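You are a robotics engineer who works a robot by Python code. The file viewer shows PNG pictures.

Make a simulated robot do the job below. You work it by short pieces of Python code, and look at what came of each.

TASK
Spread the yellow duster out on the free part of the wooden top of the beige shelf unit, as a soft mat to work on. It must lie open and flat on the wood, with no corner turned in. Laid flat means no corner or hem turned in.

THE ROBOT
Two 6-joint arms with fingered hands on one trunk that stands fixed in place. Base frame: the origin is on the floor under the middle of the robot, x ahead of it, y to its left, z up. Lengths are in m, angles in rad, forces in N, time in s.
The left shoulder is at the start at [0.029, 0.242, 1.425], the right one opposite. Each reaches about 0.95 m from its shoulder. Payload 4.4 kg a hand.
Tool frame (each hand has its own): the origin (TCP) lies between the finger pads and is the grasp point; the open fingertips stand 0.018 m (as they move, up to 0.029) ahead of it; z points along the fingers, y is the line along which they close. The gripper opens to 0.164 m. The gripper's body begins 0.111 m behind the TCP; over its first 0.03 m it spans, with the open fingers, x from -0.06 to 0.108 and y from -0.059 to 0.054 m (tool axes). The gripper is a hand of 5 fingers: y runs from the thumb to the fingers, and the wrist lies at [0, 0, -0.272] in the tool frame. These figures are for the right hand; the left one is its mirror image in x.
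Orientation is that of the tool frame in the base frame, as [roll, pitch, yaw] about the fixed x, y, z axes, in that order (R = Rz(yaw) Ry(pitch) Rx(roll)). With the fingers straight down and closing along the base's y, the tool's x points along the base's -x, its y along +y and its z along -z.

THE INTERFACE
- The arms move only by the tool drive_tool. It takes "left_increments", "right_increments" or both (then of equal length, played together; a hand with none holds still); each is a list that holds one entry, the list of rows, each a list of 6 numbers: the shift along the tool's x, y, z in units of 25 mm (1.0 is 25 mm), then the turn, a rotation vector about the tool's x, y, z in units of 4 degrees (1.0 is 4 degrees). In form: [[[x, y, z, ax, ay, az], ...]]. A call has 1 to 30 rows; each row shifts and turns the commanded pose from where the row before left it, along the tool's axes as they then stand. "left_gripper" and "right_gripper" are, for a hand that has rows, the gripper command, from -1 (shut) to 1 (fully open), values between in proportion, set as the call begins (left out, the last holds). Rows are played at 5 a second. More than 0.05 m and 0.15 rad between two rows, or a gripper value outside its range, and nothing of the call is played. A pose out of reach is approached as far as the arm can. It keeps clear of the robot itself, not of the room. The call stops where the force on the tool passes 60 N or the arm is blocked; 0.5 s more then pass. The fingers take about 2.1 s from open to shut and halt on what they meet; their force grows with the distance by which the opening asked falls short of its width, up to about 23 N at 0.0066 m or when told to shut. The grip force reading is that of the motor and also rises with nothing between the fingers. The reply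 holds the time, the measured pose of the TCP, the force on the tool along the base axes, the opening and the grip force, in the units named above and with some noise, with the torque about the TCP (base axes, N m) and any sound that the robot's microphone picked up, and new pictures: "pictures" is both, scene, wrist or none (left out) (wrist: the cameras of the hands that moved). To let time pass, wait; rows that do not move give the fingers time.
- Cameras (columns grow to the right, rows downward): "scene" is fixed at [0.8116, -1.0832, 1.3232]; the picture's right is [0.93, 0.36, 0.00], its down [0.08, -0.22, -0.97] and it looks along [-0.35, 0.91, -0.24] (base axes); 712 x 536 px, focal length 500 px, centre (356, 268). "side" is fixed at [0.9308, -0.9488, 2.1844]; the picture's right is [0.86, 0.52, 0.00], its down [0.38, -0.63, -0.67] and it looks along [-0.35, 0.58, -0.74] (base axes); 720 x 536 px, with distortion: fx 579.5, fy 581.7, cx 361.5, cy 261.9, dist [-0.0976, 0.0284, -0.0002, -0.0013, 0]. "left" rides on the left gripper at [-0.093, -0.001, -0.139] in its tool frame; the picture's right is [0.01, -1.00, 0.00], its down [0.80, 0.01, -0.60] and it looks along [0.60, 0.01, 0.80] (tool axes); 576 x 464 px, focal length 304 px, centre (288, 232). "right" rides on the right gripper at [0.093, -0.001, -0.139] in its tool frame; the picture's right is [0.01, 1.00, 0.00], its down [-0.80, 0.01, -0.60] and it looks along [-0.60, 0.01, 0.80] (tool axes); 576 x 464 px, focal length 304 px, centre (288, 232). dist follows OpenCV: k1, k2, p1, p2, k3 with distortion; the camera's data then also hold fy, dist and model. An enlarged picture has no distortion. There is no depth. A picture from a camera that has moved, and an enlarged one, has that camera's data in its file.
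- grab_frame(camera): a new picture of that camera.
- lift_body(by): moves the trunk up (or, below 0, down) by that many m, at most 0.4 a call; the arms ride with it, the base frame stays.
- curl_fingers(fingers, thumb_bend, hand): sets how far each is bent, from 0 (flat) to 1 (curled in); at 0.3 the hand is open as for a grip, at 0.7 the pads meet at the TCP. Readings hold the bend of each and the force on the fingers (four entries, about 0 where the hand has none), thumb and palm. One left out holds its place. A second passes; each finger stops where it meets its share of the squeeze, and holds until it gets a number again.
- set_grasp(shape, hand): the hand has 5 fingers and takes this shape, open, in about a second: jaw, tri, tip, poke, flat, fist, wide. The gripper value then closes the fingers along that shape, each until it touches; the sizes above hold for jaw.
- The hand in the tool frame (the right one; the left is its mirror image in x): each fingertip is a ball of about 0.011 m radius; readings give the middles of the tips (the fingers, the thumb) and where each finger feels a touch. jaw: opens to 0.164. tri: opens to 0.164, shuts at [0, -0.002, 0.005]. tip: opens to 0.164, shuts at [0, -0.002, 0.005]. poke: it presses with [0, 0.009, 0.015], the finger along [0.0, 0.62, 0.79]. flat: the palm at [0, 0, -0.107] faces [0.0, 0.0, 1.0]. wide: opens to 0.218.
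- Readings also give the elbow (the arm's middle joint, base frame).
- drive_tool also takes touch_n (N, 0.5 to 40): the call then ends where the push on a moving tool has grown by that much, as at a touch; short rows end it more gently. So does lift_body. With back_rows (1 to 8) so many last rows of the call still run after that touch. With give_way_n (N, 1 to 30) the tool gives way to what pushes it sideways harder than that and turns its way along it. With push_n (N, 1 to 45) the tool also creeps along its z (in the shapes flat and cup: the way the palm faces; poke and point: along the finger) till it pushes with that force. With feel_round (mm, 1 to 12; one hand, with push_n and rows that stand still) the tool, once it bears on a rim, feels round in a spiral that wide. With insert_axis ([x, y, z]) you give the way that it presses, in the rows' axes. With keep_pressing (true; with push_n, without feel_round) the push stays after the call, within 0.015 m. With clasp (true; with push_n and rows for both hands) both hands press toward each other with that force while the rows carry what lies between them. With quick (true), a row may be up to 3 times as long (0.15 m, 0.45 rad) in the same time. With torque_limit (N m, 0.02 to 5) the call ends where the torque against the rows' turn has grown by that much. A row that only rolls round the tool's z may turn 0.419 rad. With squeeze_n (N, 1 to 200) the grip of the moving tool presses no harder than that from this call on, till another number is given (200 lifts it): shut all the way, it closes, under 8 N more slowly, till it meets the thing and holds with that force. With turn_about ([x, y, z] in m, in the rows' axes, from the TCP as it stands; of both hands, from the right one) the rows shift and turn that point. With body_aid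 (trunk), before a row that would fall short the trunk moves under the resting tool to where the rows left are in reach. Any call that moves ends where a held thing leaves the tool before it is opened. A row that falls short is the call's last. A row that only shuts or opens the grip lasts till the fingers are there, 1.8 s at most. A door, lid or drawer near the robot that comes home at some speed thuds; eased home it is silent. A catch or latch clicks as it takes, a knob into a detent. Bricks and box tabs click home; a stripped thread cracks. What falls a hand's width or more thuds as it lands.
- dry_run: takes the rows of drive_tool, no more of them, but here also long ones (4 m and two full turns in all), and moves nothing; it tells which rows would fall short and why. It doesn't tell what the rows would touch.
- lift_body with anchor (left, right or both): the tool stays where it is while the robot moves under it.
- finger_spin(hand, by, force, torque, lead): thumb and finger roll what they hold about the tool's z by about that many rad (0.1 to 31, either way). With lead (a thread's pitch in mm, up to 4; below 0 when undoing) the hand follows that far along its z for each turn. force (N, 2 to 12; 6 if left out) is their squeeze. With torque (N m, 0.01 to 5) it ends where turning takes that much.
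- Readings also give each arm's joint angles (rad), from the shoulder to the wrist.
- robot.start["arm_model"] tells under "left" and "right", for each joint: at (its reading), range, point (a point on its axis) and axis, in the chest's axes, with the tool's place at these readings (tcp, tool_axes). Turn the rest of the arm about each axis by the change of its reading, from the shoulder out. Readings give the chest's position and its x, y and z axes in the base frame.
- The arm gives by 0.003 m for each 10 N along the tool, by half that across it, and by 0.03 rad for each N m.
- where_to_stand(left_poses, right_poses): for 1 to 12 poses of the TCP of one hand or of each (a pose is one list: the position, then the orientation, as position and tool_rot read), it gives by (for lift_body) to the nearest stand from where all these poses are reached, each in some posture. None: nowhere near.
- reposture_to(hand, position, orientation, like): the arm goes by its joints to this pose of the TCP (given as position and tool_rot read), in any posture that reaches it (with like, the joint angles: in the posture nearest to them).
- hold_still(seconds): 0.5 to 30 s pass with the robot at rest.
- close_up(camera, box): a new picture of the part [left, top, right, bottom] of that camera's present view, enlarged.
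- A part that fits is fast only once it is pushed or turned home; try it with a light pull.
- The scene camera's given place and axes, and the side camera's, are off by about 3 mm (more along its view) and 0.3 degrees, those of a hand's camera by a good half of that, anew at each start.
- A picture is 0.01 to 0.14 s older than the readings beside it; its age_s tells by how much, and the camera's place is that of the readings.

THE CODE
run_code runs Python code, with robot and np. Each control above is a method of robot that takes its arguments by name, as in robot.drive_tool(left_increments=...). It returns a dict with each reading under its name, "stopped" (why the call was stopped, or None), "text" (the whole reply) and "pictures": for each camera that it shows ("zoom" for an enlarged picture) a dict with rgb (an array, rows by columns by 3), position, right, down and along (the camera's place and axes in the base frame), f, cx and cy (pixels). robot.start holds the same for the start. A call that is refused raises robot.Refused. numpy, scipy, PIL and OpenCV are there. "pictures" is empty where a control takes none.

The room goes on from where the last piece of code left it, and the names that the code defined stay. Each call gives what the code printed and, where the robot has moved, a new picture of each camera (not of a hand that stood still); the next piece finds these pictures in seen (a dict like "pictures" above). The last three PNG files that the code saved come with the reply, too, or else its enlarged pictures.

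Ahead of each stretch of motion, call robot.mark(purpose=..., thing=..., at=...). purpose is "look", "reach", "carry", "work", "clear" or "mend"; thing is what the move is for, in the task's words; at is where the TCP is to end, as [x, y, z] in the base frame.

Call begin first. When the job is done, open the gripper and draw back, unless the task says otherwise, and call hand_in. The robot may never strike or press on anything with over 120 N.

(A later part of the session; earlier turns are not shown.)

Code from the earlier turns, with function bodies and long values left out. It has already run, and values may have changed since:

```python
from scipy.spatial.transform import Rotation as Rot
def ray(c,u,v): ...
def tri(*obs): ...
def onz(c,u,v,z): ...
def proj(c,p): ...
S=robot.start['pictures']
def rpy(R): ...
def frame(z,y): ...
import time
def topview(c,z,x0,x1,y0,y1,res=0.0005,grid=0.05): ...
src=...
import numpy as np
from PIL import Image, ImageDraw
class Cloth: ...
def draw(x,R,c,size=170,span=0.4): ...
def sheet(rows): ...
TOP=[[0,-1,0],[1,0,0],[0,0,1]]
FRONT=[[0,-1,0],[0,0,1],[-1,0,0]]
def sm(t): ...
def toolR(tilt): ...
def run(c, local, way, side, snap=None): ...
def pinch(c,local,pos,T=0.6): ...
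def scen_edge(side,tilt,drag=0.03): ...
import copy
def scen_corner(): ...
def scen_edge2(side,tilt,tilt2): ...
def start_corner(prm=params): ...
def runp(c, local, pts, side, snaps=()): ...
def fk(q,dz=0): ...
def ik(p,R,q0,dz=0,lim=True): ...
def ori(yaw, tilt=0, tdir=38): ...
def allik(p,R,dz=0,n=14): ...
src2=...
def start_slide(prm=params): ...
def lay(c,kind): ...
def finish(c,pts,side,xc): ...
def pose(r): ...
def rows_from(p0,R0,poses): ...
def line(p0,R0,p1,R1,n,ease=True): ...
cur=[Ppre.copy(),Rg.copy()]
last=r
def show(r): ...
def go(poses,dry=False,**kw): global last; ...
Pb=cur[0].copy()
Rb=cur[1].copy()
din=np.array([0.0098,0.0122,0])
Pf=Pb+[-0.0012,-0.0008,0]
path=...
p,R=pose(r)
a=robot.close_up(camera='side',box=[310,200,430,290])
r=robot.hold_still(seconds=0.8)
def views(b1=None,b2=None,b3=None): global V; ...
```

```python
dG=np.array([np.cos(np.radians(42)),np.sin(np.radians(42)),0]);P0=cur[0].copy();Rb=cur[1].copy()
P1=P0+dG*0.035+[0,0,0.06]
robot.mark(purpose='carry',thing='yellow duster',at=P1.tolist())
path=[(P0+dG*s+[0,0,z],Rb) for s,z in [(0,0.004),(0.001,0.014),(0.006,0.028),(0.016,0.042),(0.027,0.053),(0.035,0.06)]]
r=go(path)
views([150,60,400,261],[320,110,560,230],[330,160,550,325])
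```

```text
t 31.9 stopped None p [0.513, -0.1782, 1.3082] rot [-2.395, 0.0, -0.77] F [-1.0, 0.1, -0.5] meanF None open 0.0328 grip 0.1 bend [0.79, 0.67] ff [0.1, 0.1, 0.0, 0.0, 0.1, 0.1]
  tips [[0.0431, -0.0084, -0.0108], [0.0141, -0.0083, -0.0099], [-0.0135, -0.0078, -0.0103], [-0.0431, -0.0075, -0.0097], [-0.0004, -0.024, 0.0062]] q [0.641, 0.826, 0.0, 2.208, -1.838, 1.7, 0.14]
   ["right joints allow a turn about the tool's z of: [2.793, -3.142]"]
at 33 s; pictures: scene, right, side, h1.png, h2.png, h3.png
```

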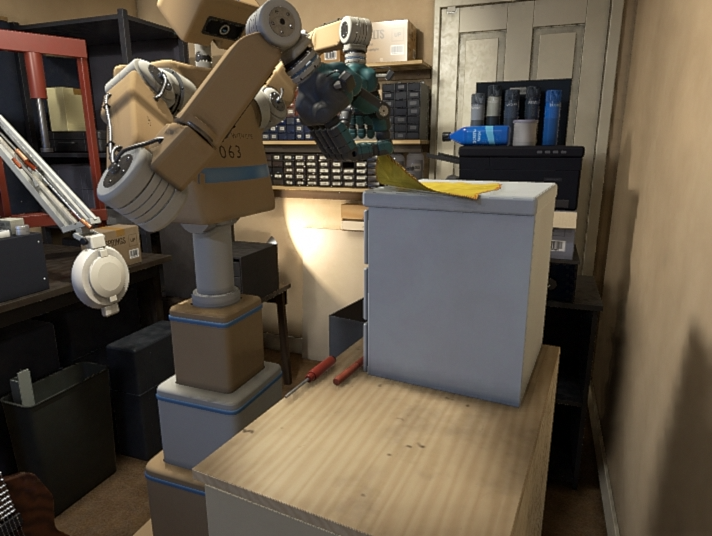

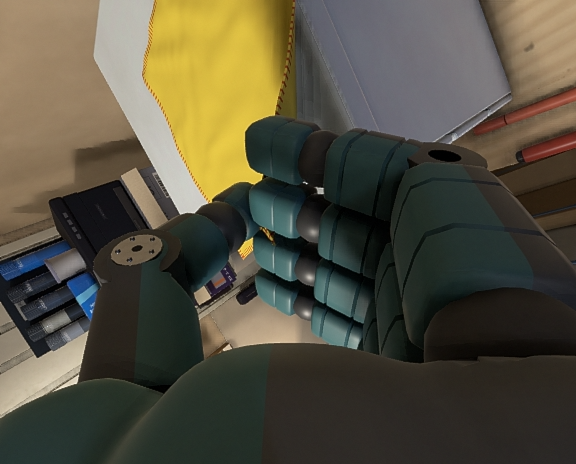

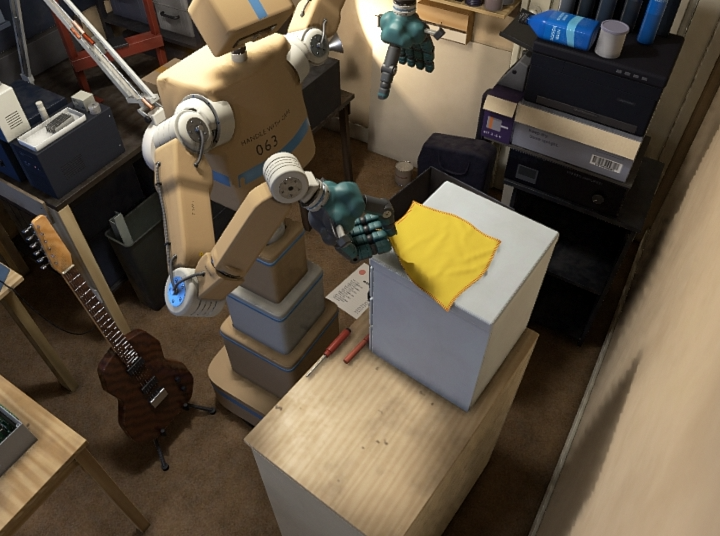

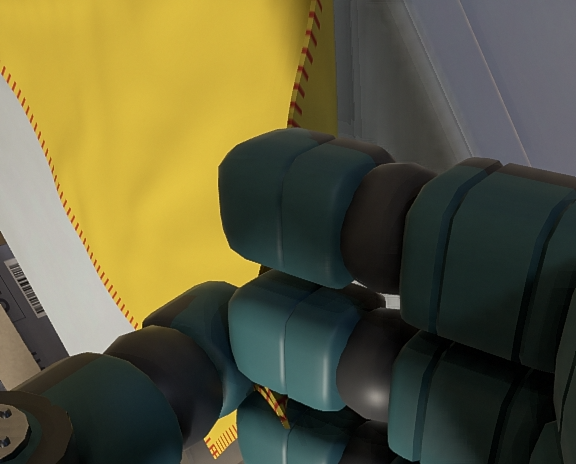

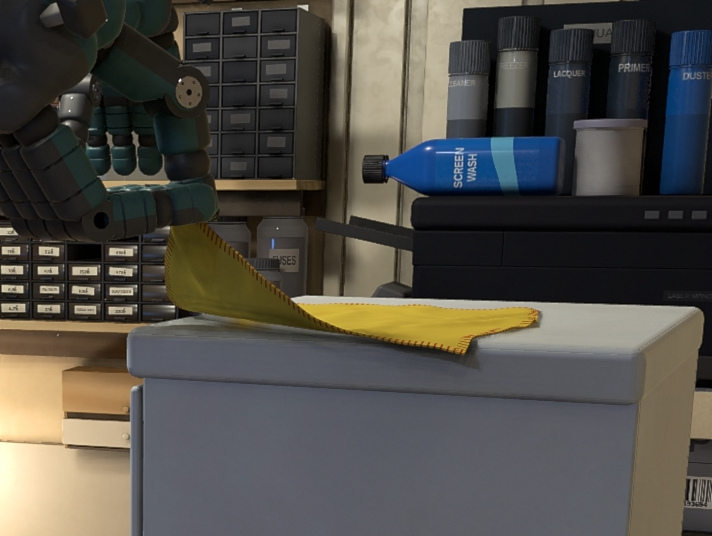

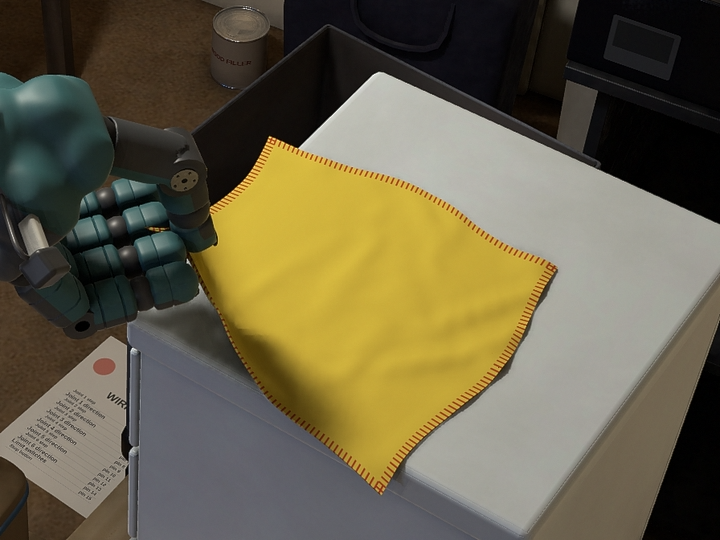

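```python
src3=src2.replace("qb=b-np.clip(b,r,0.31-r)","qb=b-np.clip(b,r,0.31-r)")
exec(src3)
OB=np.array([0.494,-0.197,1.2445]);ab=np.radians(39);RB=np.array([[np.cos(ab),-np.sin(ab),0],[np.sin(ab),np.cos(ab),0],[0,0,1]])
toS=lambda p:RB.T@(np.array(p)-OB)
PIN=np.array([0,-0.016,-0.002])   # pinch point in the tool frame
stiff=[(0.02,0.2),(0.02,1.0),(0.025,0.2),(0.025,1.0),(0.031,0.2),(0.031,1.0)]
Rref=Rb.copy()
def hand_frame(p,R):
    return toS(p+R@PIN),RB.T@R@Rref.T@RB@toolR(0)
def sim_init(prm):
    c=Cloth(prm);h=c.h;c.box=True;c.floor=0.866-1.2445
    u=c.x[0].copy();v=c.x[1]+c.L/2;c.x[0]=(u+v)/2**.5-0.033;c.x[1]=(v-u)/2**.5
    ids=[(1,1),(2,1),(1,2)];st={ij:c.x[:,ij[0],ij[1],0].copy() for ij in ids};c.setpins(st)
    local={(1,1):np.array([0,0,-h*0.7]),(2,1):np.array([-h*.69,0.002,0]),(1,2):np.array([h*.69,0.002,0])}
    pos,R=hand_frame(P0,Rref);N=int(0.4/c.dt)
    for k in range(N):
        a=sm((k+1)/N);c.pins={ij:st[ij]*(1-a)+a*(pos+R@q) for ij,q in local.items()};c.step()
    c.hp=(P0.copy(),Rref.copy());return c,local
def sim_rows(c,local,poses,rest=0.0):
    from scipy.ndimage import uniform_filter1d
    PP=[c.hp]+list(poses)+[poses[-1]]*(1+int(rest/0.2));HF=[hand_frame(*a) for a in PP];n=int(0.2/c.dt)
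    tk=np.arange(len(PP));tt=np.arange(1,n*(len(PP)-1)+1)/n
    def ip(A):
        A=np.array(A).reshape(len(PP),-1);return uniform_filter1d(np.stack([np.interp(tt,tk,A[:,i]) for i in range(A.shape[1])],1),n,axis=0,mode='nearest')
    Ps=ip([a[0] for a in HF]);Rs=ip([a[1] for a in HF]).reshape(-1,3,3)
    for p,R in zip(Ps,Rs):
        c.pins={ij:p+R@q for ij,q in local.items()}
        c.balls=[(p+R@np.array([-0.043,-0.012,0]),p+R@np.array([0.043,-0.012,0]),0.011),(p+R@np.array([0,0.013,0.003]),p+R@np.array([0,0.013,0.003]),0.012)]
        c.step()
    c.hp=poses[-1]
def spline(keys,p0=None):
    # keys: (row, x,y,z, tilt, dir)
    A=np.array(keys,float);from scipy.interpolate import CubicSpline
    f=CubicSpline(A[:,0],A[:,1:],bc_type='clamped')
    return [(f(k)[:3],ori(f(k)[4]+180,f(k)[3],f(k)[4])) for k in range(1,int(A[-1,0])+1)]
def ikcheck(poses,q=None,dz=0):
    q=np.array(last['right_joint angles']) if q is None else q;Q=[];E=[]
    for p,R in poses:q,e=ik(p,R,q,dz);Q.append(q);E.append(e)
    Q=np.array(Q);print('max err',round(max(E),4),'min',Q.min(0).round(2),'max',Q.max(0).round(2),'max step',np.abs(np.diff(Q,axis=0)).max().round(2));return q
def bd(c,view,ctr,span=0.4):
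    X=np.einsum('ab,bijk->aijk',RB,c.x)+OB[:,None,None,None]
    return [draw(X[...,b],view,ctr,span=span) for b in range(c.B)]
t=time.time();cs,local=sim_init(stiff);sim_rows(cs,local,path,0.4)
sc=[S['scene']['right'],-S['scene']['down'],-S['scene']['along']]
rows=[bd(cs,sc,(0.6,-0.1,1.27),0.33)]
k0=(0,*cur[0],43,46)
peelA=spline([k0,(4,0.60,-0.10,1.335,43,44),(8,0.685,-0.025,1.40,44,42),(12,0.71,-0.005,1.52,48,42),(16,0.715,-0.03,1.62,53,40),(21,0.745,-0.20,1.62,50,38),(25,0.765,-0.32,1.54,46,37)])
peelB=spline([k0,(4,0.59,-0.11,1.345,43,44),(8,0.66,-0.05,1.43,45,42),(12,0.69,-0.05,1.53,48,42),(17,0.725,-0.17,1.57,50,40),(23,0.765,-0.32,1.50,46,37)])
hs=[]
for pl in (peelA,peelB):
    ikcheck(pl);c=copy.deepcopy(cs);sim_rows(c,local,pl,0.8);hs.append(c)
    rows+=[bd(c,sc,pl[-1][0]-[0,0,0.17]),bd(c,TOP,pl[-1][0],0.3)]
print(time.time()-t);sheet(rows).save('sim1.png')
```

```text
max err 0.0 min [ 0.67  0.21  0.    0.62 -2.48  1.7  -0.6 ] max [ 1.7   0.75  0.    2.17 -1.9   1.93  0.11] max step 0.14
max err 0.0 min [ 0.67  0.29  0.    0.79 -2.37  1.69 -0.54] max [ 1.5   0.75  0.    2.17 -1.89  1.95  0.11] max step 0.12
42.61103081703186
at 33 s; pictures: sim1.png
```

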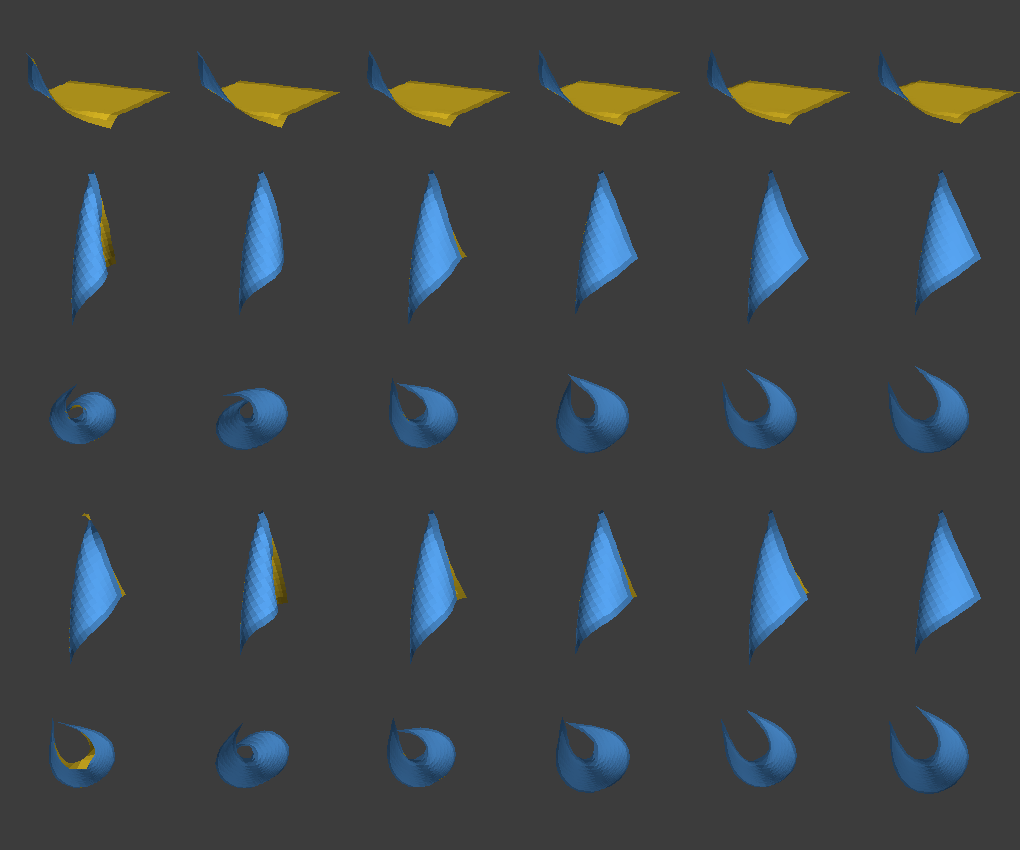

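```python
peel=spline([k0,(4,0.59,-0.11,1.345,44,44),(8,0.665,-0.045,1.43,47,42),(12,0.695,-0.05,1.535,52,42),(17,0.73,-0.17,1.575,53,40),(23,0.775,-0.325,1.49,47,37)])
ikcheck(peel)
d=robot.dry_run(right_increments=[rows_from(*cur,peel)]);print(d['text'])
if 'every row is in reach' in d['text']:
    robot.mark(purpose='carry',thing='yellow duster',at=peel[-1][0].tolist())
    r=go(peel)
    views(None,[420,80,680,330],[420,130,680,380])
```

```text
max err 0.0 min [ 0.66  0.29  0.    0.76 -2.38  1.65 -0.58] max [ 1.47  0.76  0.    2.17 -1.89  1.92  0.11] max step 0.12
every row is in reach
right fingertips at the last pose, as now bent (base frame): [[0.8, -0.359, 1.503], [0.783, -0.336, 1.503], [0.766, -0.314, 1.503], [0.748, -0.291, 1.503], [0.792, -0.312, 1.505]]
t 42.6 stopped None p [0.7767, -0.3246, 1.4916] rot [-2.322, 0.0, -0.923] F [0.1, -0.9, -0.2] meanF None open 0.0328 grip 0.0 bend [0.79, 0.67] ff [0.0, 0.0, 0.0, 0.0, 0.0, 0.0]
  tips [[0.0431, -0.0084, -0.0108], [0.0141, -0.0083, -0.0099], [-0.0135, -0.0078, -0.0103], [-0.0431, -0.0075, -0.0097], [-0.0004, -0.024, 0.0062]] q [1.435, 0.763, 0.0, 0.806, -2.122, 1.672, -0.55]
   ["right joints allow a turn about the tool's z of: [3.491, -2.443]"]
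at 43 s; pictures: scene, right, side, h2.png, h3.png
```

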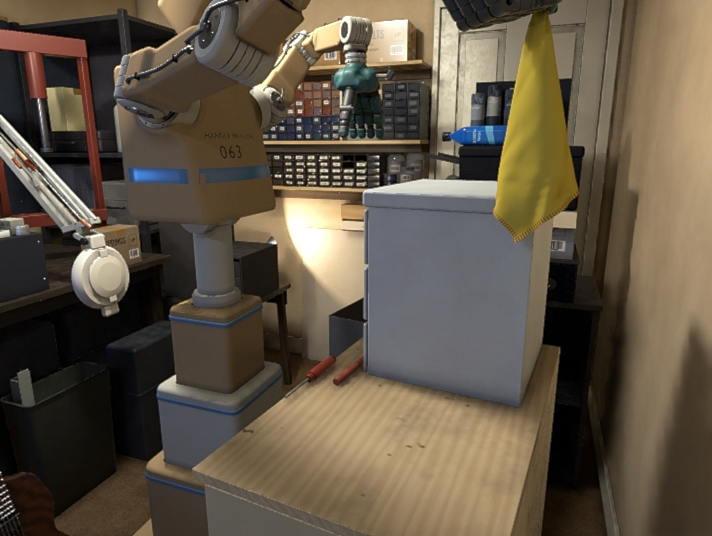

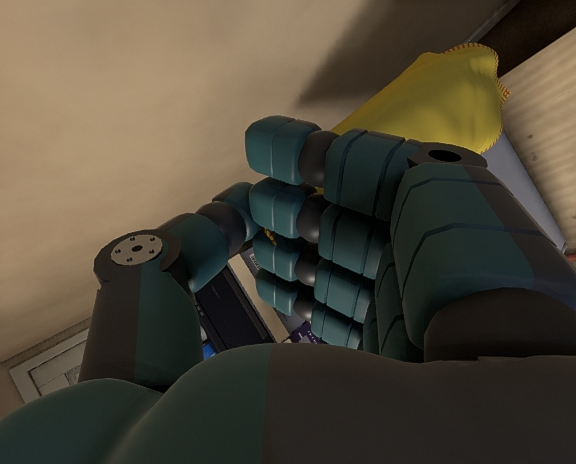

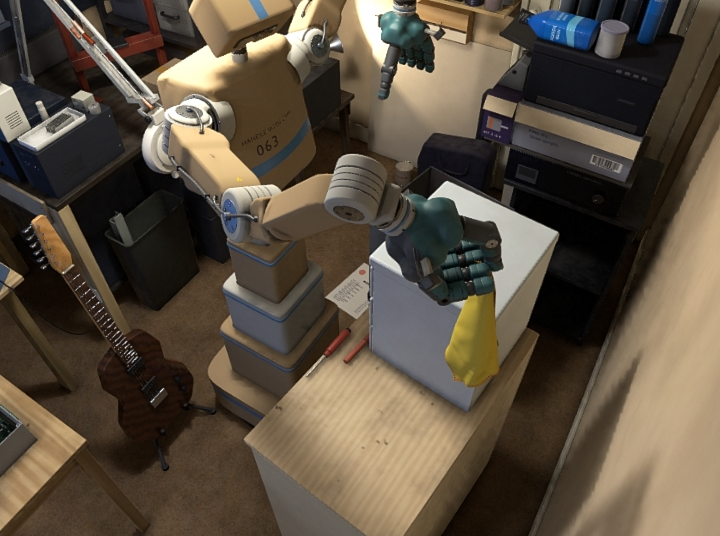

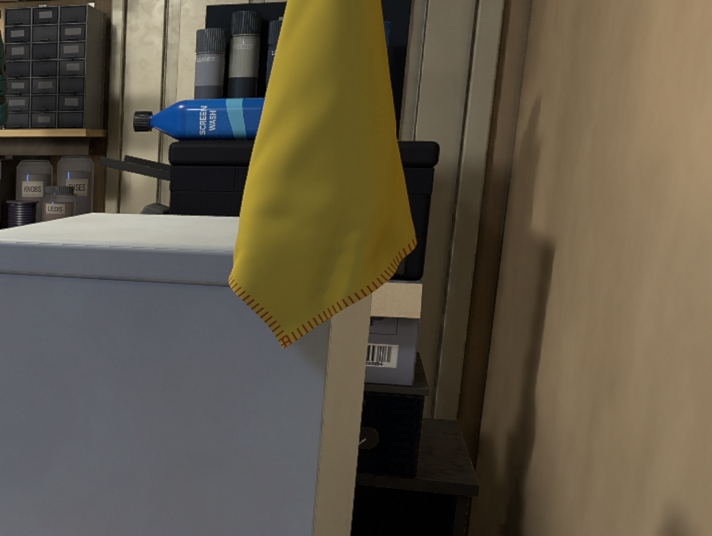

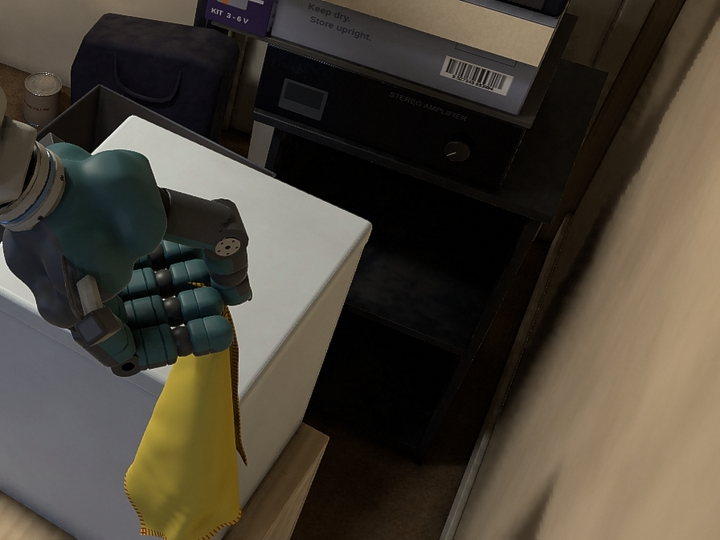

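```python
views([380,10,560,180],[450,0,630,260],[410,270,540,410])
for k,v in V.items():print(k,v['rgb'].shape)
```

```text
right (464, 576, 3)
scene (536, 712, 3)
side (540, 720, 3)
at 47 s; pictures: h1.png, h2.png, h3.png
```

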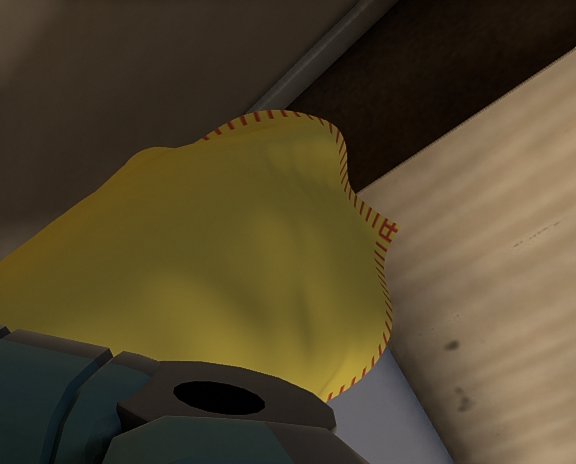

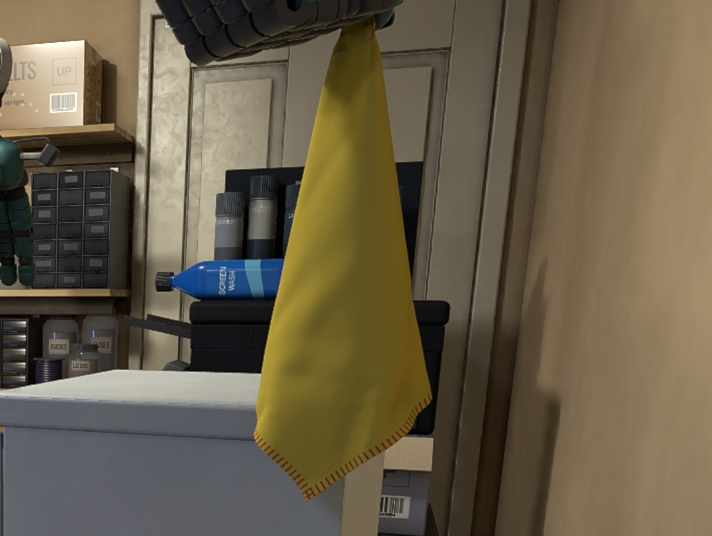

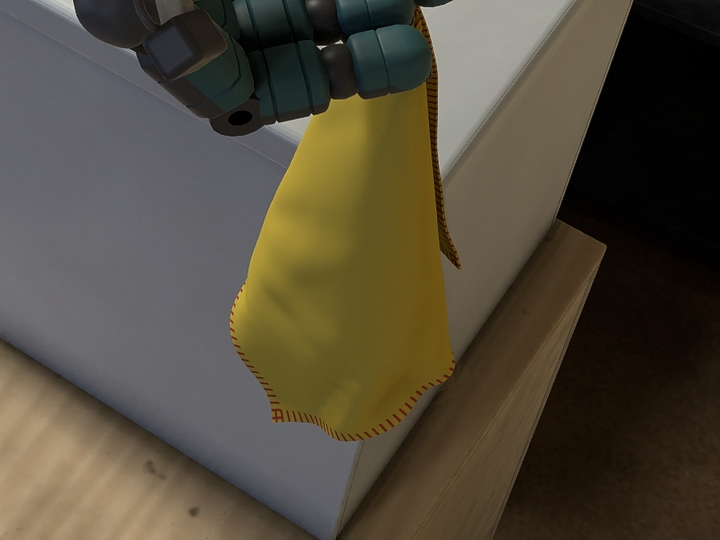

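```python
tail,e=tri((V['right'],398,229),(V['scene'],307,499),(V['side'],273,422));p,R=pose(last);print(tail,e,tail-p,p+R@PIN)
print([onz(V['side'],461,268,z) for z in (1.27,1.28,1.29)])
t=time.time()
mid=[(0.018,0.5),(0.021,0.3),(0.021,1.5),(0.024,0.5),(0.024,1.5),(0.028,1.0)]
cs,local=sim_init(mid);sim_rows(cs,local,path,0.4);sim_rows(cs,local,peel,1.6)
sd=[S['side']['right'],-S['side']['down'],-S['side']['along']]
v=np.array([0.78,-0.32,1.3])-S['side']['position'];v/=np.linalg.norm(v);rr=S['side']['right']-v*(v@S['side']['right']);rr/=np.linalg.norm(rr);sd=[rr,np.cross(rr,v),-v]
rows=[bd(cs,sc,peel[-1][0]-[0,0,0.17]),bd(cs,sd,peel[-1][0]-[0,0,0.17],0.25),bd(cs,TOP,peel[-1][0],0.3)]
print((np.einsum('ab,bk->ak',RB,cs.x[:,-1,-1,:])+OB[:,None]).T)
print(time.time()-t);sheet(rows).save('sim1.png')
```

```text
[ 0.7793 -0.3498  1.1903] [0.0022, 0.0042, 0.0033] [ 0.0026 -0.0252 -0.3013] [ 0.7842 -0.3189  1.5047]
[array([ 0.8373, -0.2719,  1.27  ]), array([ 0.8383, -0.2793,  1.28  ]), array([ 0.8394, -0.2867,  1.29  ])]
[[ 0.7467 -0.3411  1.1698]
 [ 0.7475 -0.3382  1.1625]
 [ 0.7435 -0.3457  1.1826]
 [ 0.7407 -0.3424  1.1706]
 [ 0.736  -0.3476  1.1835]
 [ 0.7344 -0.3474  1.1796]]
27.656099796295166
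at 47 s; pictures: sim1.png
```

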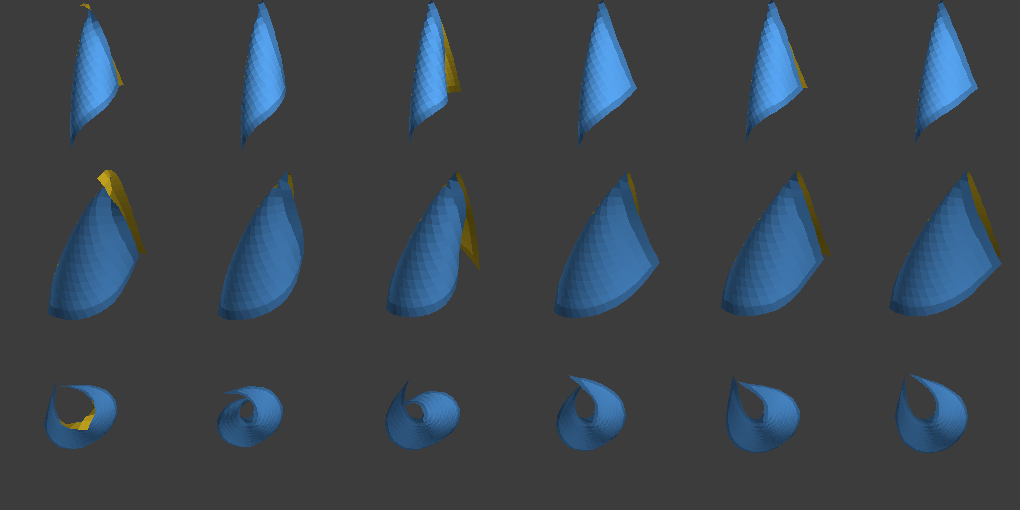

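```python
def laykeys(d0,tl0=45,dend=30,tlend=43,off=0,low=0.0):
    u=np.array([np.cos(np.radians(210)),np.sin(np.radians(210))]);T=np.array([0.778,-0.313])
    K=[(0,*peel[-1][0],47,37),(5,0.783,-0.318,1.33,46,(37+d0)/2+off/2),(10,*T,1.175,tl0,d0+off)]
    for k,s,z,f in [(13,0.05,1.125,0.1),(17,0.135,1.025-low,0.4),(21,0.225,0.935-low,0.8),(25,0.305,0.895,1),(27,0.32,0.887,1)]:
        K.append((k,*(T+u*s),z,tl0+(tlend-tl0)*f,(d0+off)*(1-f)+f*dend))
    return K
t=time.time();rows=[]
for d0 in (37,20,2):
    pl=spline(laykeys(d0));ikcheck(pl)
for d0 in (58,44,30,12):   # model hand direction; real one is 28 less
    c=copy.deepcopy(cs);sim_rows(c,local,spline(laykeys(d0)),0.2);c.setpins(None);c.balls=[]
    for k in range(600):c.step()
    rows.append(bd(c,TOP,(0.61,-0.41,0.87)))
print(time.time()-t);sheet(rows).save('sim1.png')
```

```text
max err 0.0 min [-0.05  0.6   0.    0.79 -2.13  0.85 -0.98] max [ 1.42  0.78  0.    1.37 -1.72  1.65 -0.54] max step 0.09
max err 0.0 min [-0.05  0.54  0.    0.8  -2.41  0.85 -0.98] max [ 1.41  0.78  0.    1.46 -1.72  1.65 -0.24] max step 0.1
max err 0.0 min [-0.05  0.43  0.    0.81 -2.77  0.85 -0.98] max [ 1.41  0.78  0.    1.57 -1.72  1.65  0.11] max step 0.13
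91.32287430763245
at 47 s; pictures: sim1.png
```

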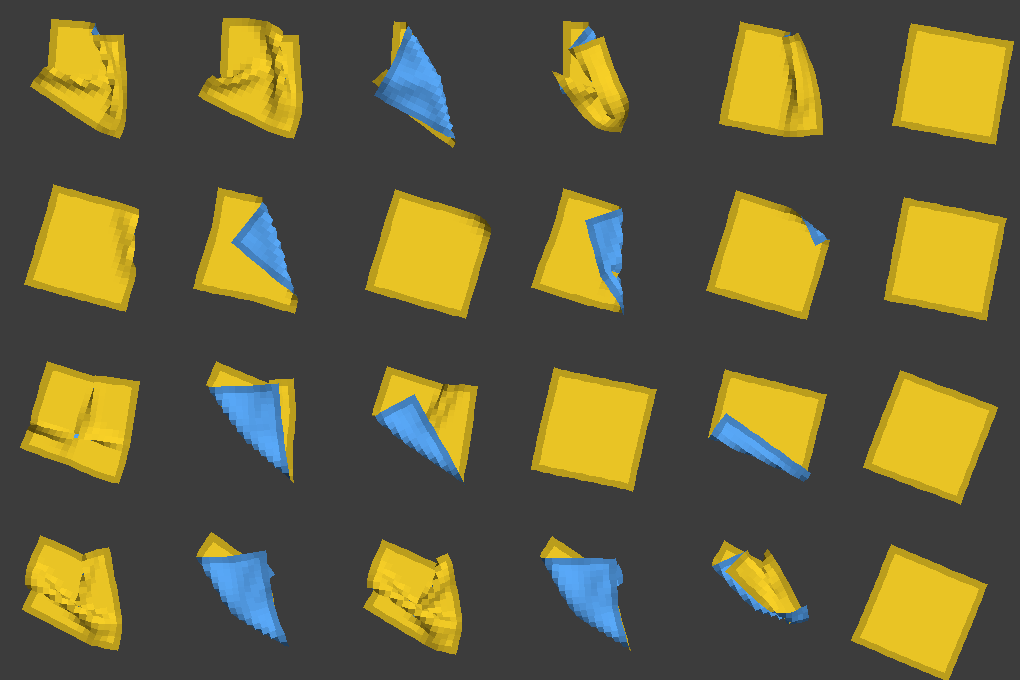

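```python
src4=src.replace("p[:,i,j,:]=np.asarray(q,np.float32)[:,None]","p[:,i,j,:]=q").replace("0.3*pen/rl","0.15*pen/rl").replace("s.rc=0.8*h","s.rc=0.75*h")+'''
from scipy.interpolate import PchipInterpolator
import pickle,sys
def hangstate(prm,seed=0):
    np.random.seed(seed);c=Cloth(prm,dt=0.0006);h=c.h;n=c.n;c.floor=-9
    u=c.x[0].copy();v=c.x[1]+c.L/2;r=np.hypot(u,v);ph=np.arctan2(v,u)-np.pi/4
    sa=0.2*(1+0.28*ph);az=np.pi-ph/0.2*0.93
    c.x[0]=r*sa*np.cos(az);c.x[1]=r*sa*np.sin(az);c.x[2]=-r*np.sqrt(1-sa*sa)+0.03
    loc={(1,1):np.array([0,0,h*0.7]),(2,1):np.array([0.004,-h*.65,0]),(1,2):np.array([0.004,h*.65,0])}
    st={ij:c.x[:,ij[0],ij[1],:].copy() for ij in loc};c.setpins(st);c.drag=6
    for k in range(2500):
        a=min(1,k/500);c.pins={ij:st[ij]*(1-a)+a*q[:,None] for ij,q in loc.items()};c.step()
    c.drag=1.5
    return c.x.copy(),loc
def laybatch(prm,X0,loc,paths,mu=0.5,snaps=()):
    # paths: arrays of (t, s, drop, mismatch deg, lateral); tail touches at drop=0
    B=len(prm);c=Cloth(prm,dt=0.0006,mu=mu);c.x=X0.copy();T=max(p[-1][0] for p in paths);N=int(T/c.dt);tt=np.arange(1,N+1)*c.dt
    Q=np.stack([PchipInterpolator(np.array(p)[:,0],np.array(p)[:,1:])(np.minimum(tt,p[-1][0])) for p in paths],-1)
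    tl=c.x[:,-1,-1,:].copy();rot=np.radians(Q[0,2])-(np.arctan2(tl[1],tl[0])-np.pi);ca,sa=np.cos(rot),np.sin(rot)
    x,y=c.x[0].copy(),c.x[1].copy();c.x[0]=ca*x-sa*y;c.x[1]=sa*x+ca*y;H=-tl[2];c.x[2]+=H-Q[0,1]
    c.setpins({ij:None for ij in loc});out=[];sn={int(a/c.dt) for a in snaps}
    for k in range(N):
        a=rot+np.radians(Q[k,2]-Q[0,2]);ca,sa=np.cos(a),np.sin(a);z=np.maximum(H-Q[k,1],0.015)
        c.pins={ij:np.stack([-Q[k,0]+ca*q[0]-sa*q[1],Q[k,3]+sa*q[0]+ca*q[1],z+q[2]]) for ij,q in loc.items()};c.step()
        if k in sn: out.append(c.x.copy())
    c.setpins(None)
    for k in range(900):c.step()
    return out+[c.x]
def score(X):
    d1=X[:,1:,1:]-X[:,:-1,:-1];d2=X[:,:-1,1:]-X[:,1:,:-1];N=np.cross(d1,d2,axis=0);N/=np.linalg.norm(N,axis=0)
    return np.maximum((N[2]>0.8).mean((0,1)),(N[2]<-0.8).mean((0,1)))
'''
open('mycloth.py','w').write(src4);import importlib,sys;sys.path.insert(0,'.');import mycloth as mc;importlib.reload(mc)
prm=[(0.017,1.5),(0.019,0.8),(0.019,2.0),(0.021,0.8),(0.021,2.0),(0.023,1.5)]
t=time.time();X0,loc=mc.hangstate(prm);print(time.time()-t)
for b in range(6):
    az=lambda q:round(np.degrees(np.arctan2(q[1],q[0]))%360)
    print(X0[:,-1,-1,b].round(3),az(X0[:,-1,-1,b]),'D',X0[:,0,-1,b].round(3),az(X0[:,0,-1,b]),'B',X0[:,-1,0,b].round(3),az(X0[:,-1,0,b]))
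sheet([[draw(X0[...,b],TOP,(0,0,0),span=0.3) for b in range(6)],[draw(X0[...,b],FRONT,(0,0,-0.15)) for b in range(6)]]).save('sim1.png')
```

```text
3.997067451477051
[-0.037 -0.001 -0.321] 182 D [ 0.064 -0.025 -0.2  ] 339 B [ 0.05   0.029 -0.203] 30
[-0.039 -0.002 -0.327] 183 D [ 0.067 -0.019 -0.201] 344 B [ 0.058  0.022 -0.202] 21
[-0.04  -0.002 -0.319] 183 D [ 0.072 -0.016 -0.199] 348 B [ 0.058  0.023 -0.201] 22
[-0.043 -0.002 -0.327] 183 D [ 0.075 -0.017 -0.198] 347 B [ 0.061  0.022 -0.201] 20
[-0.044 -0.002 -0.318] 183 D [ 0.075 -0.014 -0.198] 349 B [ 0.046  0.025 -0.203] 29
[-0.048 -0.003 -0.32 ] 183 D [ 0.081 -0.007 -0.198] 355 B [ 0.053  0.021 -0.203] 22
at 47 s; pictures: sim1.png
```

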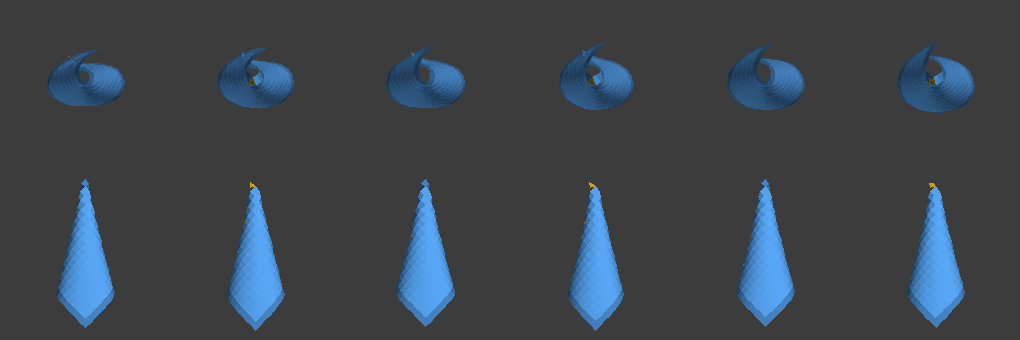

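```python
fam={'lin':[(0.04,0.04),(0.15,0.15),(0.25,0.25),(0.30,0.29)],
     'steep':[(0.04,0.05),(0.09,0.15),(0.18,0.25),(0.27,0.29)],
     'steeper':[(0.025,0.04),(0.05,0.15),(0.10,0.22),(0.21,0.275)],
     'vert':[(0.02,0.03),(0.02,0.17),(0.09,0.235),(0.21,0.275)]}
def mkpath(f,T,mis,end=0.33):
    P=np.array([(-0.008,-0.012)]+list(f)+[(end,0.305)]);L=np.r_[0,np.cumsum(np.hypot(*np.diff(P,axis=0).T))];L/=L[-1]
    tt=L*T;tt[1:]+=0.1;tt[-1]+=0.15
    return [(tt[i],P[i,0],P[i,1],mis*(1 if i<4 else 0.5 if i==4 else 0),0) for i in range(len(P))]
res={}
def trial(name,T,miss=(-10,5,20,35),mu=0.5):
    paths=[mkpath(fam[name],T,m) for m in miss for b in range(6)]
    X=mc.laybatch(prm*len(miss),np.concatenate([X0]*len(miss),-1),loc,paths,mu=mu)[-1];s=mc.score(X).reshape(len(miss),6);res[name,T,miss,mu]=X
    print(name,T,mu,'mean',s.mean().round(2));print(s.round(2))
t=time.time()
for n in fam: trial(n,2.6)
print(time.time()-t)
```

```text
lin 2.6 0.5 mean 0.85
[[1.   1.   0.99 1.   0.99 1.  ]
 [1.   0.89 1.   0.97 1.   0.99]
 [0.95 1.   0.79 1.   0.43 0.97]
 [0.54 0.86 0.42 0.88 0.42 0.46]]
steep 2.6 0.5 mean 0.77
[[1.   1.   0.98 1.   0.88 0.64]
 [0.91 0.97 0.52 1.   1.   1.  ]
 [0.88 0.55 0.53 1.   0.47 0.89]
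 [0.58 0.76 0.41 0.41 0.65 0.45]]
steeper 2.6 0.5 mean 0.74
[[0.93 1.   0.46 1.   0.89 0.79]
 [0.5  1.   0.53 1.   1.   0.95]
 [0.48 0.42 0.47 0.89 0.46 0.59]
 [0.95 0.74 0.68 0.63 0.53 1.  ]]
vert 2.6 0.5 mean 0.64
[[0.56 0.89 0.43 1.   0.44 1.  ]
 [0.44 1.   0.52 1.   0.53 0.5 ]
 [0.38 0.99 0.53 0.46 0.45 0.63]
 [0.5  0.9  0.45 0.93 0.34 0.52]]
100.99591851234436
at 47 s; pictures: none, as the robot has not moved
```

```python
fam['shallow']=[(0.05,0.03),(0.17,0.12),(0.27,0.22),(0.315,0.28)]
fam['lin2']=[(0.045,0.035),(0.14,0.14),(0.235,0.245),(0.295,0.29)]
t=time.time();M=(-25,-12,0,12)
trial('lin',2.6,M,0.3);trial('lin',2.6,M,0.9);trial('shallow',2.6,M);trial('lin',1.4,M);trial('shallow',1.4,M)
print(time.time()-t)
```

```text
lin 2.6 0.3 mean 0.77
[[0.75 0.94 0.66 0.99 0.47 0.5 ]
 [1.   0.82 0.74 0.45 0.5  0.89]
 [1.   1.   1.   0.87 0.69 0.46]
 [1.   1.   0.44 0.52 0.91 0.8 ]]
lin 2.6 0.9 mean 0.77
[[0.54 0.55 0.47 0.78 0.42 0.44]
 [1.   0.45 0.61 0.93 0.88 0.93]
 [0.52 1.   1.   0.93 1.   1.  ]
 [0.93 0.86 0.51 0.9  0.91 0.88]]
shallow 2.6 0.5 mean 0.78
[[0.68 0.58 0.66 0.45 0.47 0.45]
 [0.76 0.88 0.84 1.   0.8  0.97]
 [1.   0.78 1.   0.82 1.   0.7 ]
 [0.8  0.55 1.   1.   0.88 0.71]]
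lin 1.4 0.5 mean 0.99
[[0.89 1.   1.   1.   1.   1.  ]
 [1.   1.   0.96 1.   1.   1.  ]
 [1.   1.   1.   1.   1.   1.  ]
 [0.93 1.   1.   1.   0.95 1.  ]]
shallow 1.4 0.5 mean 0.92
[[0.71 0.82 0.95 0.92 0.7  0.81]
 [0.98 0.92 1.   1.   0.68 1.  ]
 [1.   0.93 1.   1.   1.   1.  ]
 [0.91 0.97 1.   1.   0.72 1.  ]]
86.32426142692566
at 47 s; pictures: none, as the robot has not moved
```

```python
t=time.time();M=(-15,0,12,25)
for T in (1.0,1.4,1.85):
    for mu in (0.3,0.9): trial('lin',T,M,mu)
print(time.time()-t)
```

```text
lin 1.0 0.3 mean 0.95
[[1.   1.   0.97 1.   1.   1.  ]
 [0.96 1.   1.   1.   1.   1.  ]
 [0.52 0.89 1.   1.   1.   1.  ]
 [0.54 0.92 1.   1.   1.   1.  ]]
lin 1.0 0.9 mean 0.95
[[0.99 1.   0.98 1.   1.   1.  ]
 [0.95 0.97 0.96 0.97 1.   1.  ]
 [0.63 0.96 0.96 0.96 0.96 1.  ]
 [0.78 0.86 0.93 0.96 1.   1.  ]]
lin 1.4 0.3 mean 0.97
[[1.   1.   0.97 1.   1.   0.98]
 [1.   1.   1.   1.   1.   0.95]
 [0.97 1.   1.   1.   1.   1.  ]
 [0.89 1.   1.   1.   0.42 1.  ]]
lin 1.4 0.9 mean 0.95
[[0.95 0.84 0.96 0.94 1.   1.  ]
 [0.97 0.96 0.96 1.   0.85 0.97]
 [0.81 1.   0.96 1.   0.96 1.  ]
 [0.88 0.79 0.86 1.   1.   1.  ]]
lin 1.85 0.3 mean 0.95
[[1.   1.   0.97 0.96 1.   0.98]
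 [0.98 1.   1.   0.98 0.97 1.  ]
 [0.96 1.   0.96 0.97 1.   1.  ]
 [0.8  1.   0.6  0.7  1.   0.98]]
lin 1.85 0.9 mean 0.95
[[0.93 0.97 1.   1.   1.   1.  ]
 [1.   0.97 0.99 0.97 0.92 0.99]
 [0.95 0.94 0.98 1.   1.   0.94]
 [0.91 0.96 0.98 0.47 0.96 1.  ]]
75.99955463409424
at 47 s; pictures: none, as the robot has not moved
```

```python
print('wall',onz(S['side'],560,465,0),onz(S['side'],600,360,0))
down=spline([(0,*cur[0],47,37),(6,0.783,-0.32,1.34,46,20),(12,0.785,-0.315,1.195,45,4)])
ikcheck(down)
d=robot.dry_run(right_increments=[rows_from(*cur,down)]);print(d['text'])
if 'every row is in reach' in d['text']:
    robot.mark(purpose='carry',thing='yellow duster',at=down[-1][0].tolist())
    r=go(down)
    time.sleep(3)
    views([380,10,560,180],[430,180,630,450],[400,330,540,480])
```

```text
wall [1.1342 0.2307 0.    ] [1.134  0.7937 0.    ]
max err 0.0 min [ 0.79  0.46  0.    0.79 -2.71  1.36 -0.55] max [ 1.42  0.75  0.    1.37 -2.14  1.65  0.08] max step 0.1
every row is in reach
right fingertips at the last pose, as now bent (base frame): [[0.787, -0.357, 1.208], [0.785, -0.328, 1.208], [0.783, -0.3, 1.208], [0.781, -0.271, 1.208], [0.806, -0.313, 1.209]]
t 50.8 stopped None p [0.785, -0.3138, 1.1967] rot [-2.358, -0.001, -1.498] F [0.4, -0.9, -0.3] meanF None open 0.0328 grip 0.1 bend [0.79, 0.67] ff [0.0, 0.0, 0.0, 0.1, 0.0, 0.1]
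  tips [[0.0434, -0.0097, -0.0093], [0.0141, -0.0083, -0.0099], [-0.0135, -0.0078, -0.0103], [-0.0431, -0.0092, -0.0102], [-0.0004, -0.024, 0.0062]] q [0.784, 0.469, 0.0, 1.405, -2.704, 1.382, 0.086]
   ["right joints allow a turn about the tool's z of: [2.793, -2.967]"]
at 54 s; pictures: scene, right, side, h1.png, h2.png, h3.png
```

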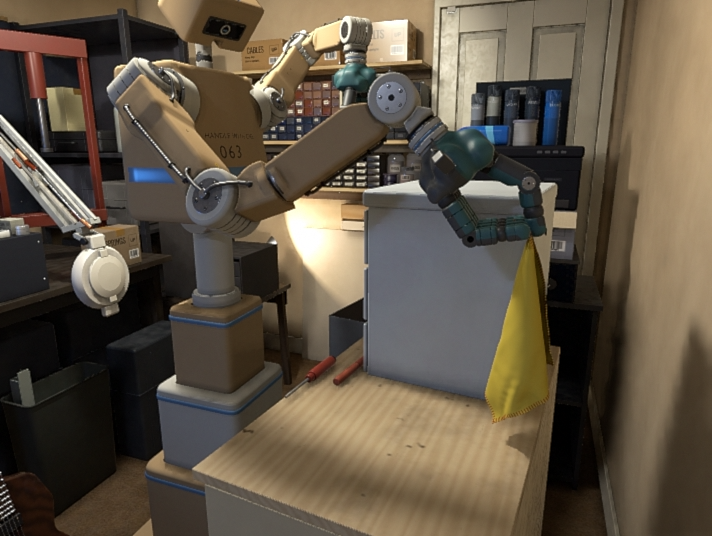

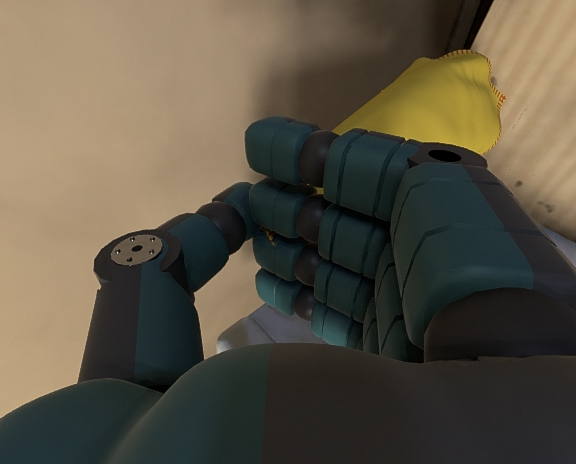

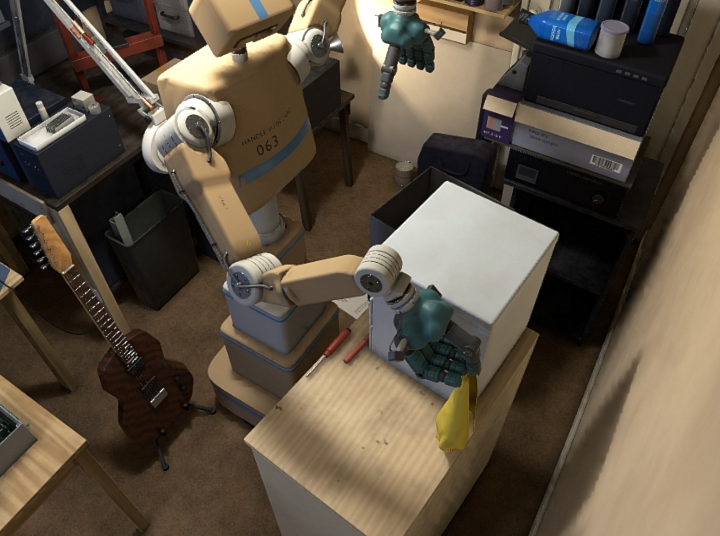

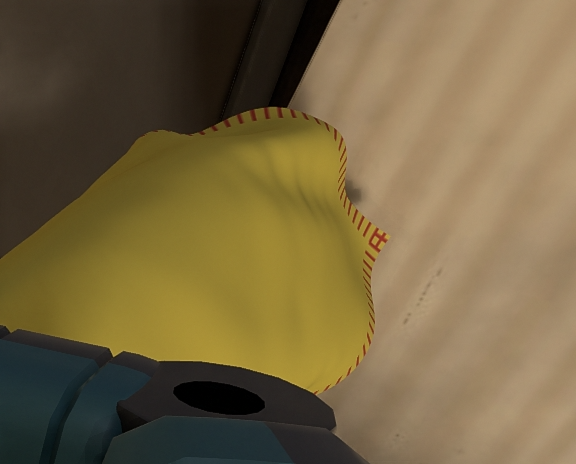

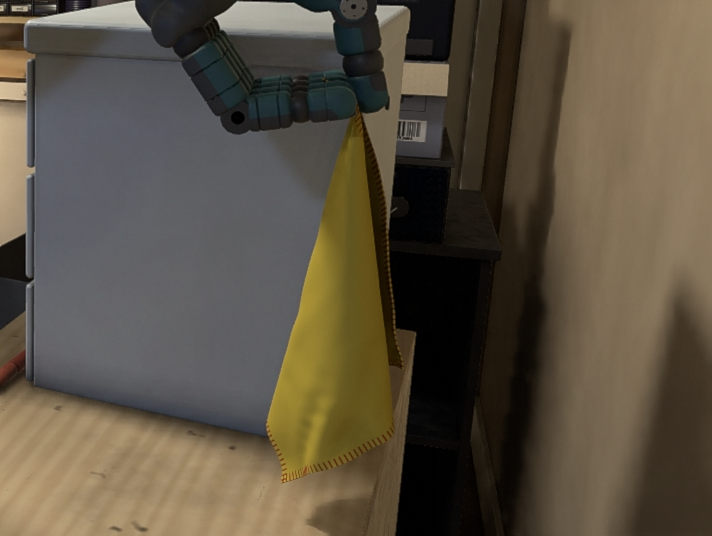

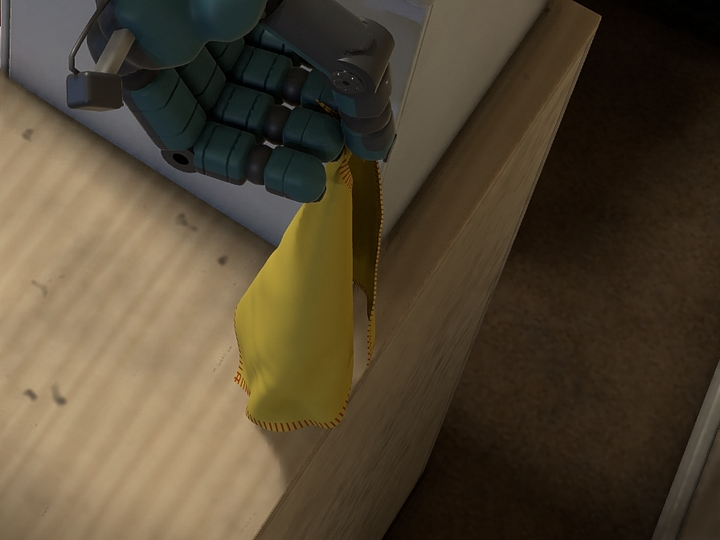

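```python
p,R=pose(last);pin=p+R@PIN
tail,e=tri((V['right'],389,237),(V['scene'],283,483),(V['side'],235,380));print(tail,e,tail-pin,np.degrees(np.arctan2(*(tail-pin)[[1,0]]))%360)
Dt,e=tri((V['scene'],403,367),(V['side'],370,366));print(Dt,e,Dt-pin,np.degrees(np.arctan2(*(Dt-pin)[[1,0]]))%360)
```

```text
[ 0.765  -0.3351  0.8927] [0.0003, 0.0035, 0.0034] [-0.0299 -0.022  -0.3167] 216.4025695331264
[ 0.8459 -0.3385  1.0079] [0.0044, 0.0044] [ 0.051  -0.0254 -0.2015] 333.5391708232992
at 54 s; pictures: none, as the robot has not moved
```

```python
def hang2(prm,skew,sa0=0.17):
    c=mc.Cloth(prm,dt=0.0006);h=c.h;c.floor=-9
    u=c.x[0].copy();v=c.x[1]+c.L/2;r=np.hypot(u,v);ph=np.arctan2(v,u)-np.pi/4
    sa=sa0*(1+0.35*ph);az=np.pi-np.log(1+0.35*ph)/0.35/sa0+np.radians(25)
    c.x[0]=r*sa*np.cos(az);c.x[1]=r*sa*np.sin(az);c.x[2]=-r*np.sqrt(1-sa*sa)+0.03
    Rx=Rot.from_euler('x',skew,degrees=True).as_matrix()
    loc={(1,1):Rx@np.array([0,0,h*0.6]),(2,1):Rx@np.array([0.007,-h*.6,0]),(1,2):Rx@np.array([0.007,h*.6,0])}
    st={ij:c.x[:,ij[0],ij[1],:].copy() for ij in loc};c.setpins(st);c.drag=6
    for k in range(2500):
        a=min(1,k/500);c.pins={ij:st[ij]*(1-a)+a*q[:,None] for ij,q in loc.items()};c.step()
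    return c.x.copy(),loc
prm=[(0.014,2.0),(0.016,2.0),(0.016,4.0),(0.018,2.0),(0.018,4.0),(0.02,4.0)]
rows=[];HS={}
for sk in (0,-12,-25):
    X0,loc=hang2(prm,sk);HS[sk]=(X0,loc)
    for b in range(6):
        print(sk,X0[:,-1,-1,b].round(3),az(X0[:,-1,-1,b]),'D',X0[:,0,-1,b].round(3),az(X0[:,0,-1,b]),'B',X0[:,-1,0,b].round(3),az(X0[:,-1,0,b]))
    rows+=[[draw(X0[...,b],[[0,1,0],[1,0,0],[0,0,-1]],(0,0,0),span=0.25) for b in range(6)]]
sheet(rows).save('sim1.png')
```

```text
0 [-0.03  -0.    -0.319] 181 D [ 0.051 -0.032 -0.204] 328 B [ 0.016  0.027 -0.209] 60
0 [-0.032 -0.    -0.319] 180 D [ 0.052 -0.031 -0.203] 329 B [ 0.024  0.026 -0.208] 47
0 [-0.032 -0.    -0.315] 180 D [ 0.049 -0.029 -0.204] 330 B [ 0.026  0.025 -0.208] 44
0 [-0.035  0.002 -0.319] 177 D [ 0.054 -0.032 -0.201] 329 B [ 0.036  0.024 -0.207] 33
0 [-0.035  0.    -0.315] 179 D [ 0.057 -0.027 -0.202] 334 B [ 0.037  0.023 -0.207] 32
0 [-0.039 -0.002 -0.314] 183 D [ 0.072 -0.019 -0.199] 345 B [ 0.044  0.026 -0.205] 30
-12 [-0.027 -0.02  -0.319] 217 D [ 0.059 -0.021 -0.207] 340 B [ 0.005  0.025 -0.205] 78
-12 [-0.028 -0.023 -0.319] 219 D [ 0.06  -0.016 -0.206] 345 B [ 0.008  0.03  -0.204] 75
-12 [-0.028 -0.022 -0.314] 218 D [ 0.06  -0.017 -0.207] 344 B [ 0.015  0.026 -0.204] 60
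-12 [-0.031 -0.023 -0.318] 217 D [ 0.063 -0.013 -0.206] 348 B [ 0.018  0.032 -0.204] 61
-12 [-0.032 -0.023 -0.314] 216 D [ 0.063 -0.015 -0.206] 346 B [ 0.023  0.027 -0.203] 50
-12 [-0.034 -0.026 -0.314] 217 D [ 0.072 -0.003 -0.205] 358 B [ 0.029  0.03  -0.202] 46
-25 [-0.013 -0.038 -0.317] 251 D [ 0.06   0.008 -0.212] 8 B [-0.011  0.015 -0.204] 128
-25 [-0.019 -0.039 -0.317] 244 D [ 0.066 -0.001 -0.21 ] 359 B [-0.004  0.021 -0.203] 101
-25 [-0.017 -0.041 -0.313] 247 D [ 0.067 -0.002 -0.209] 358 B [-0.003  0.021 -0.201] 99
-25 [-0.02  -0.041 -0.317] 244 D [ 0.066  0.003 -0.209] 2 B [ 0.002  0.027 -0.202] 85
-25 [-0.02  -0.043 -0.312] 245 D [ 0.068  0.002 -0.208] 2 B [ 0.005  0.025 -0.201] 79
-25 [-0.023 -0.045 -0.312] 242 D [ 0.071  0.018 -0.207] 14 B [ 0.017  0.03  -0.2  ] 60
at 54 s; pictures: sim1.png
```

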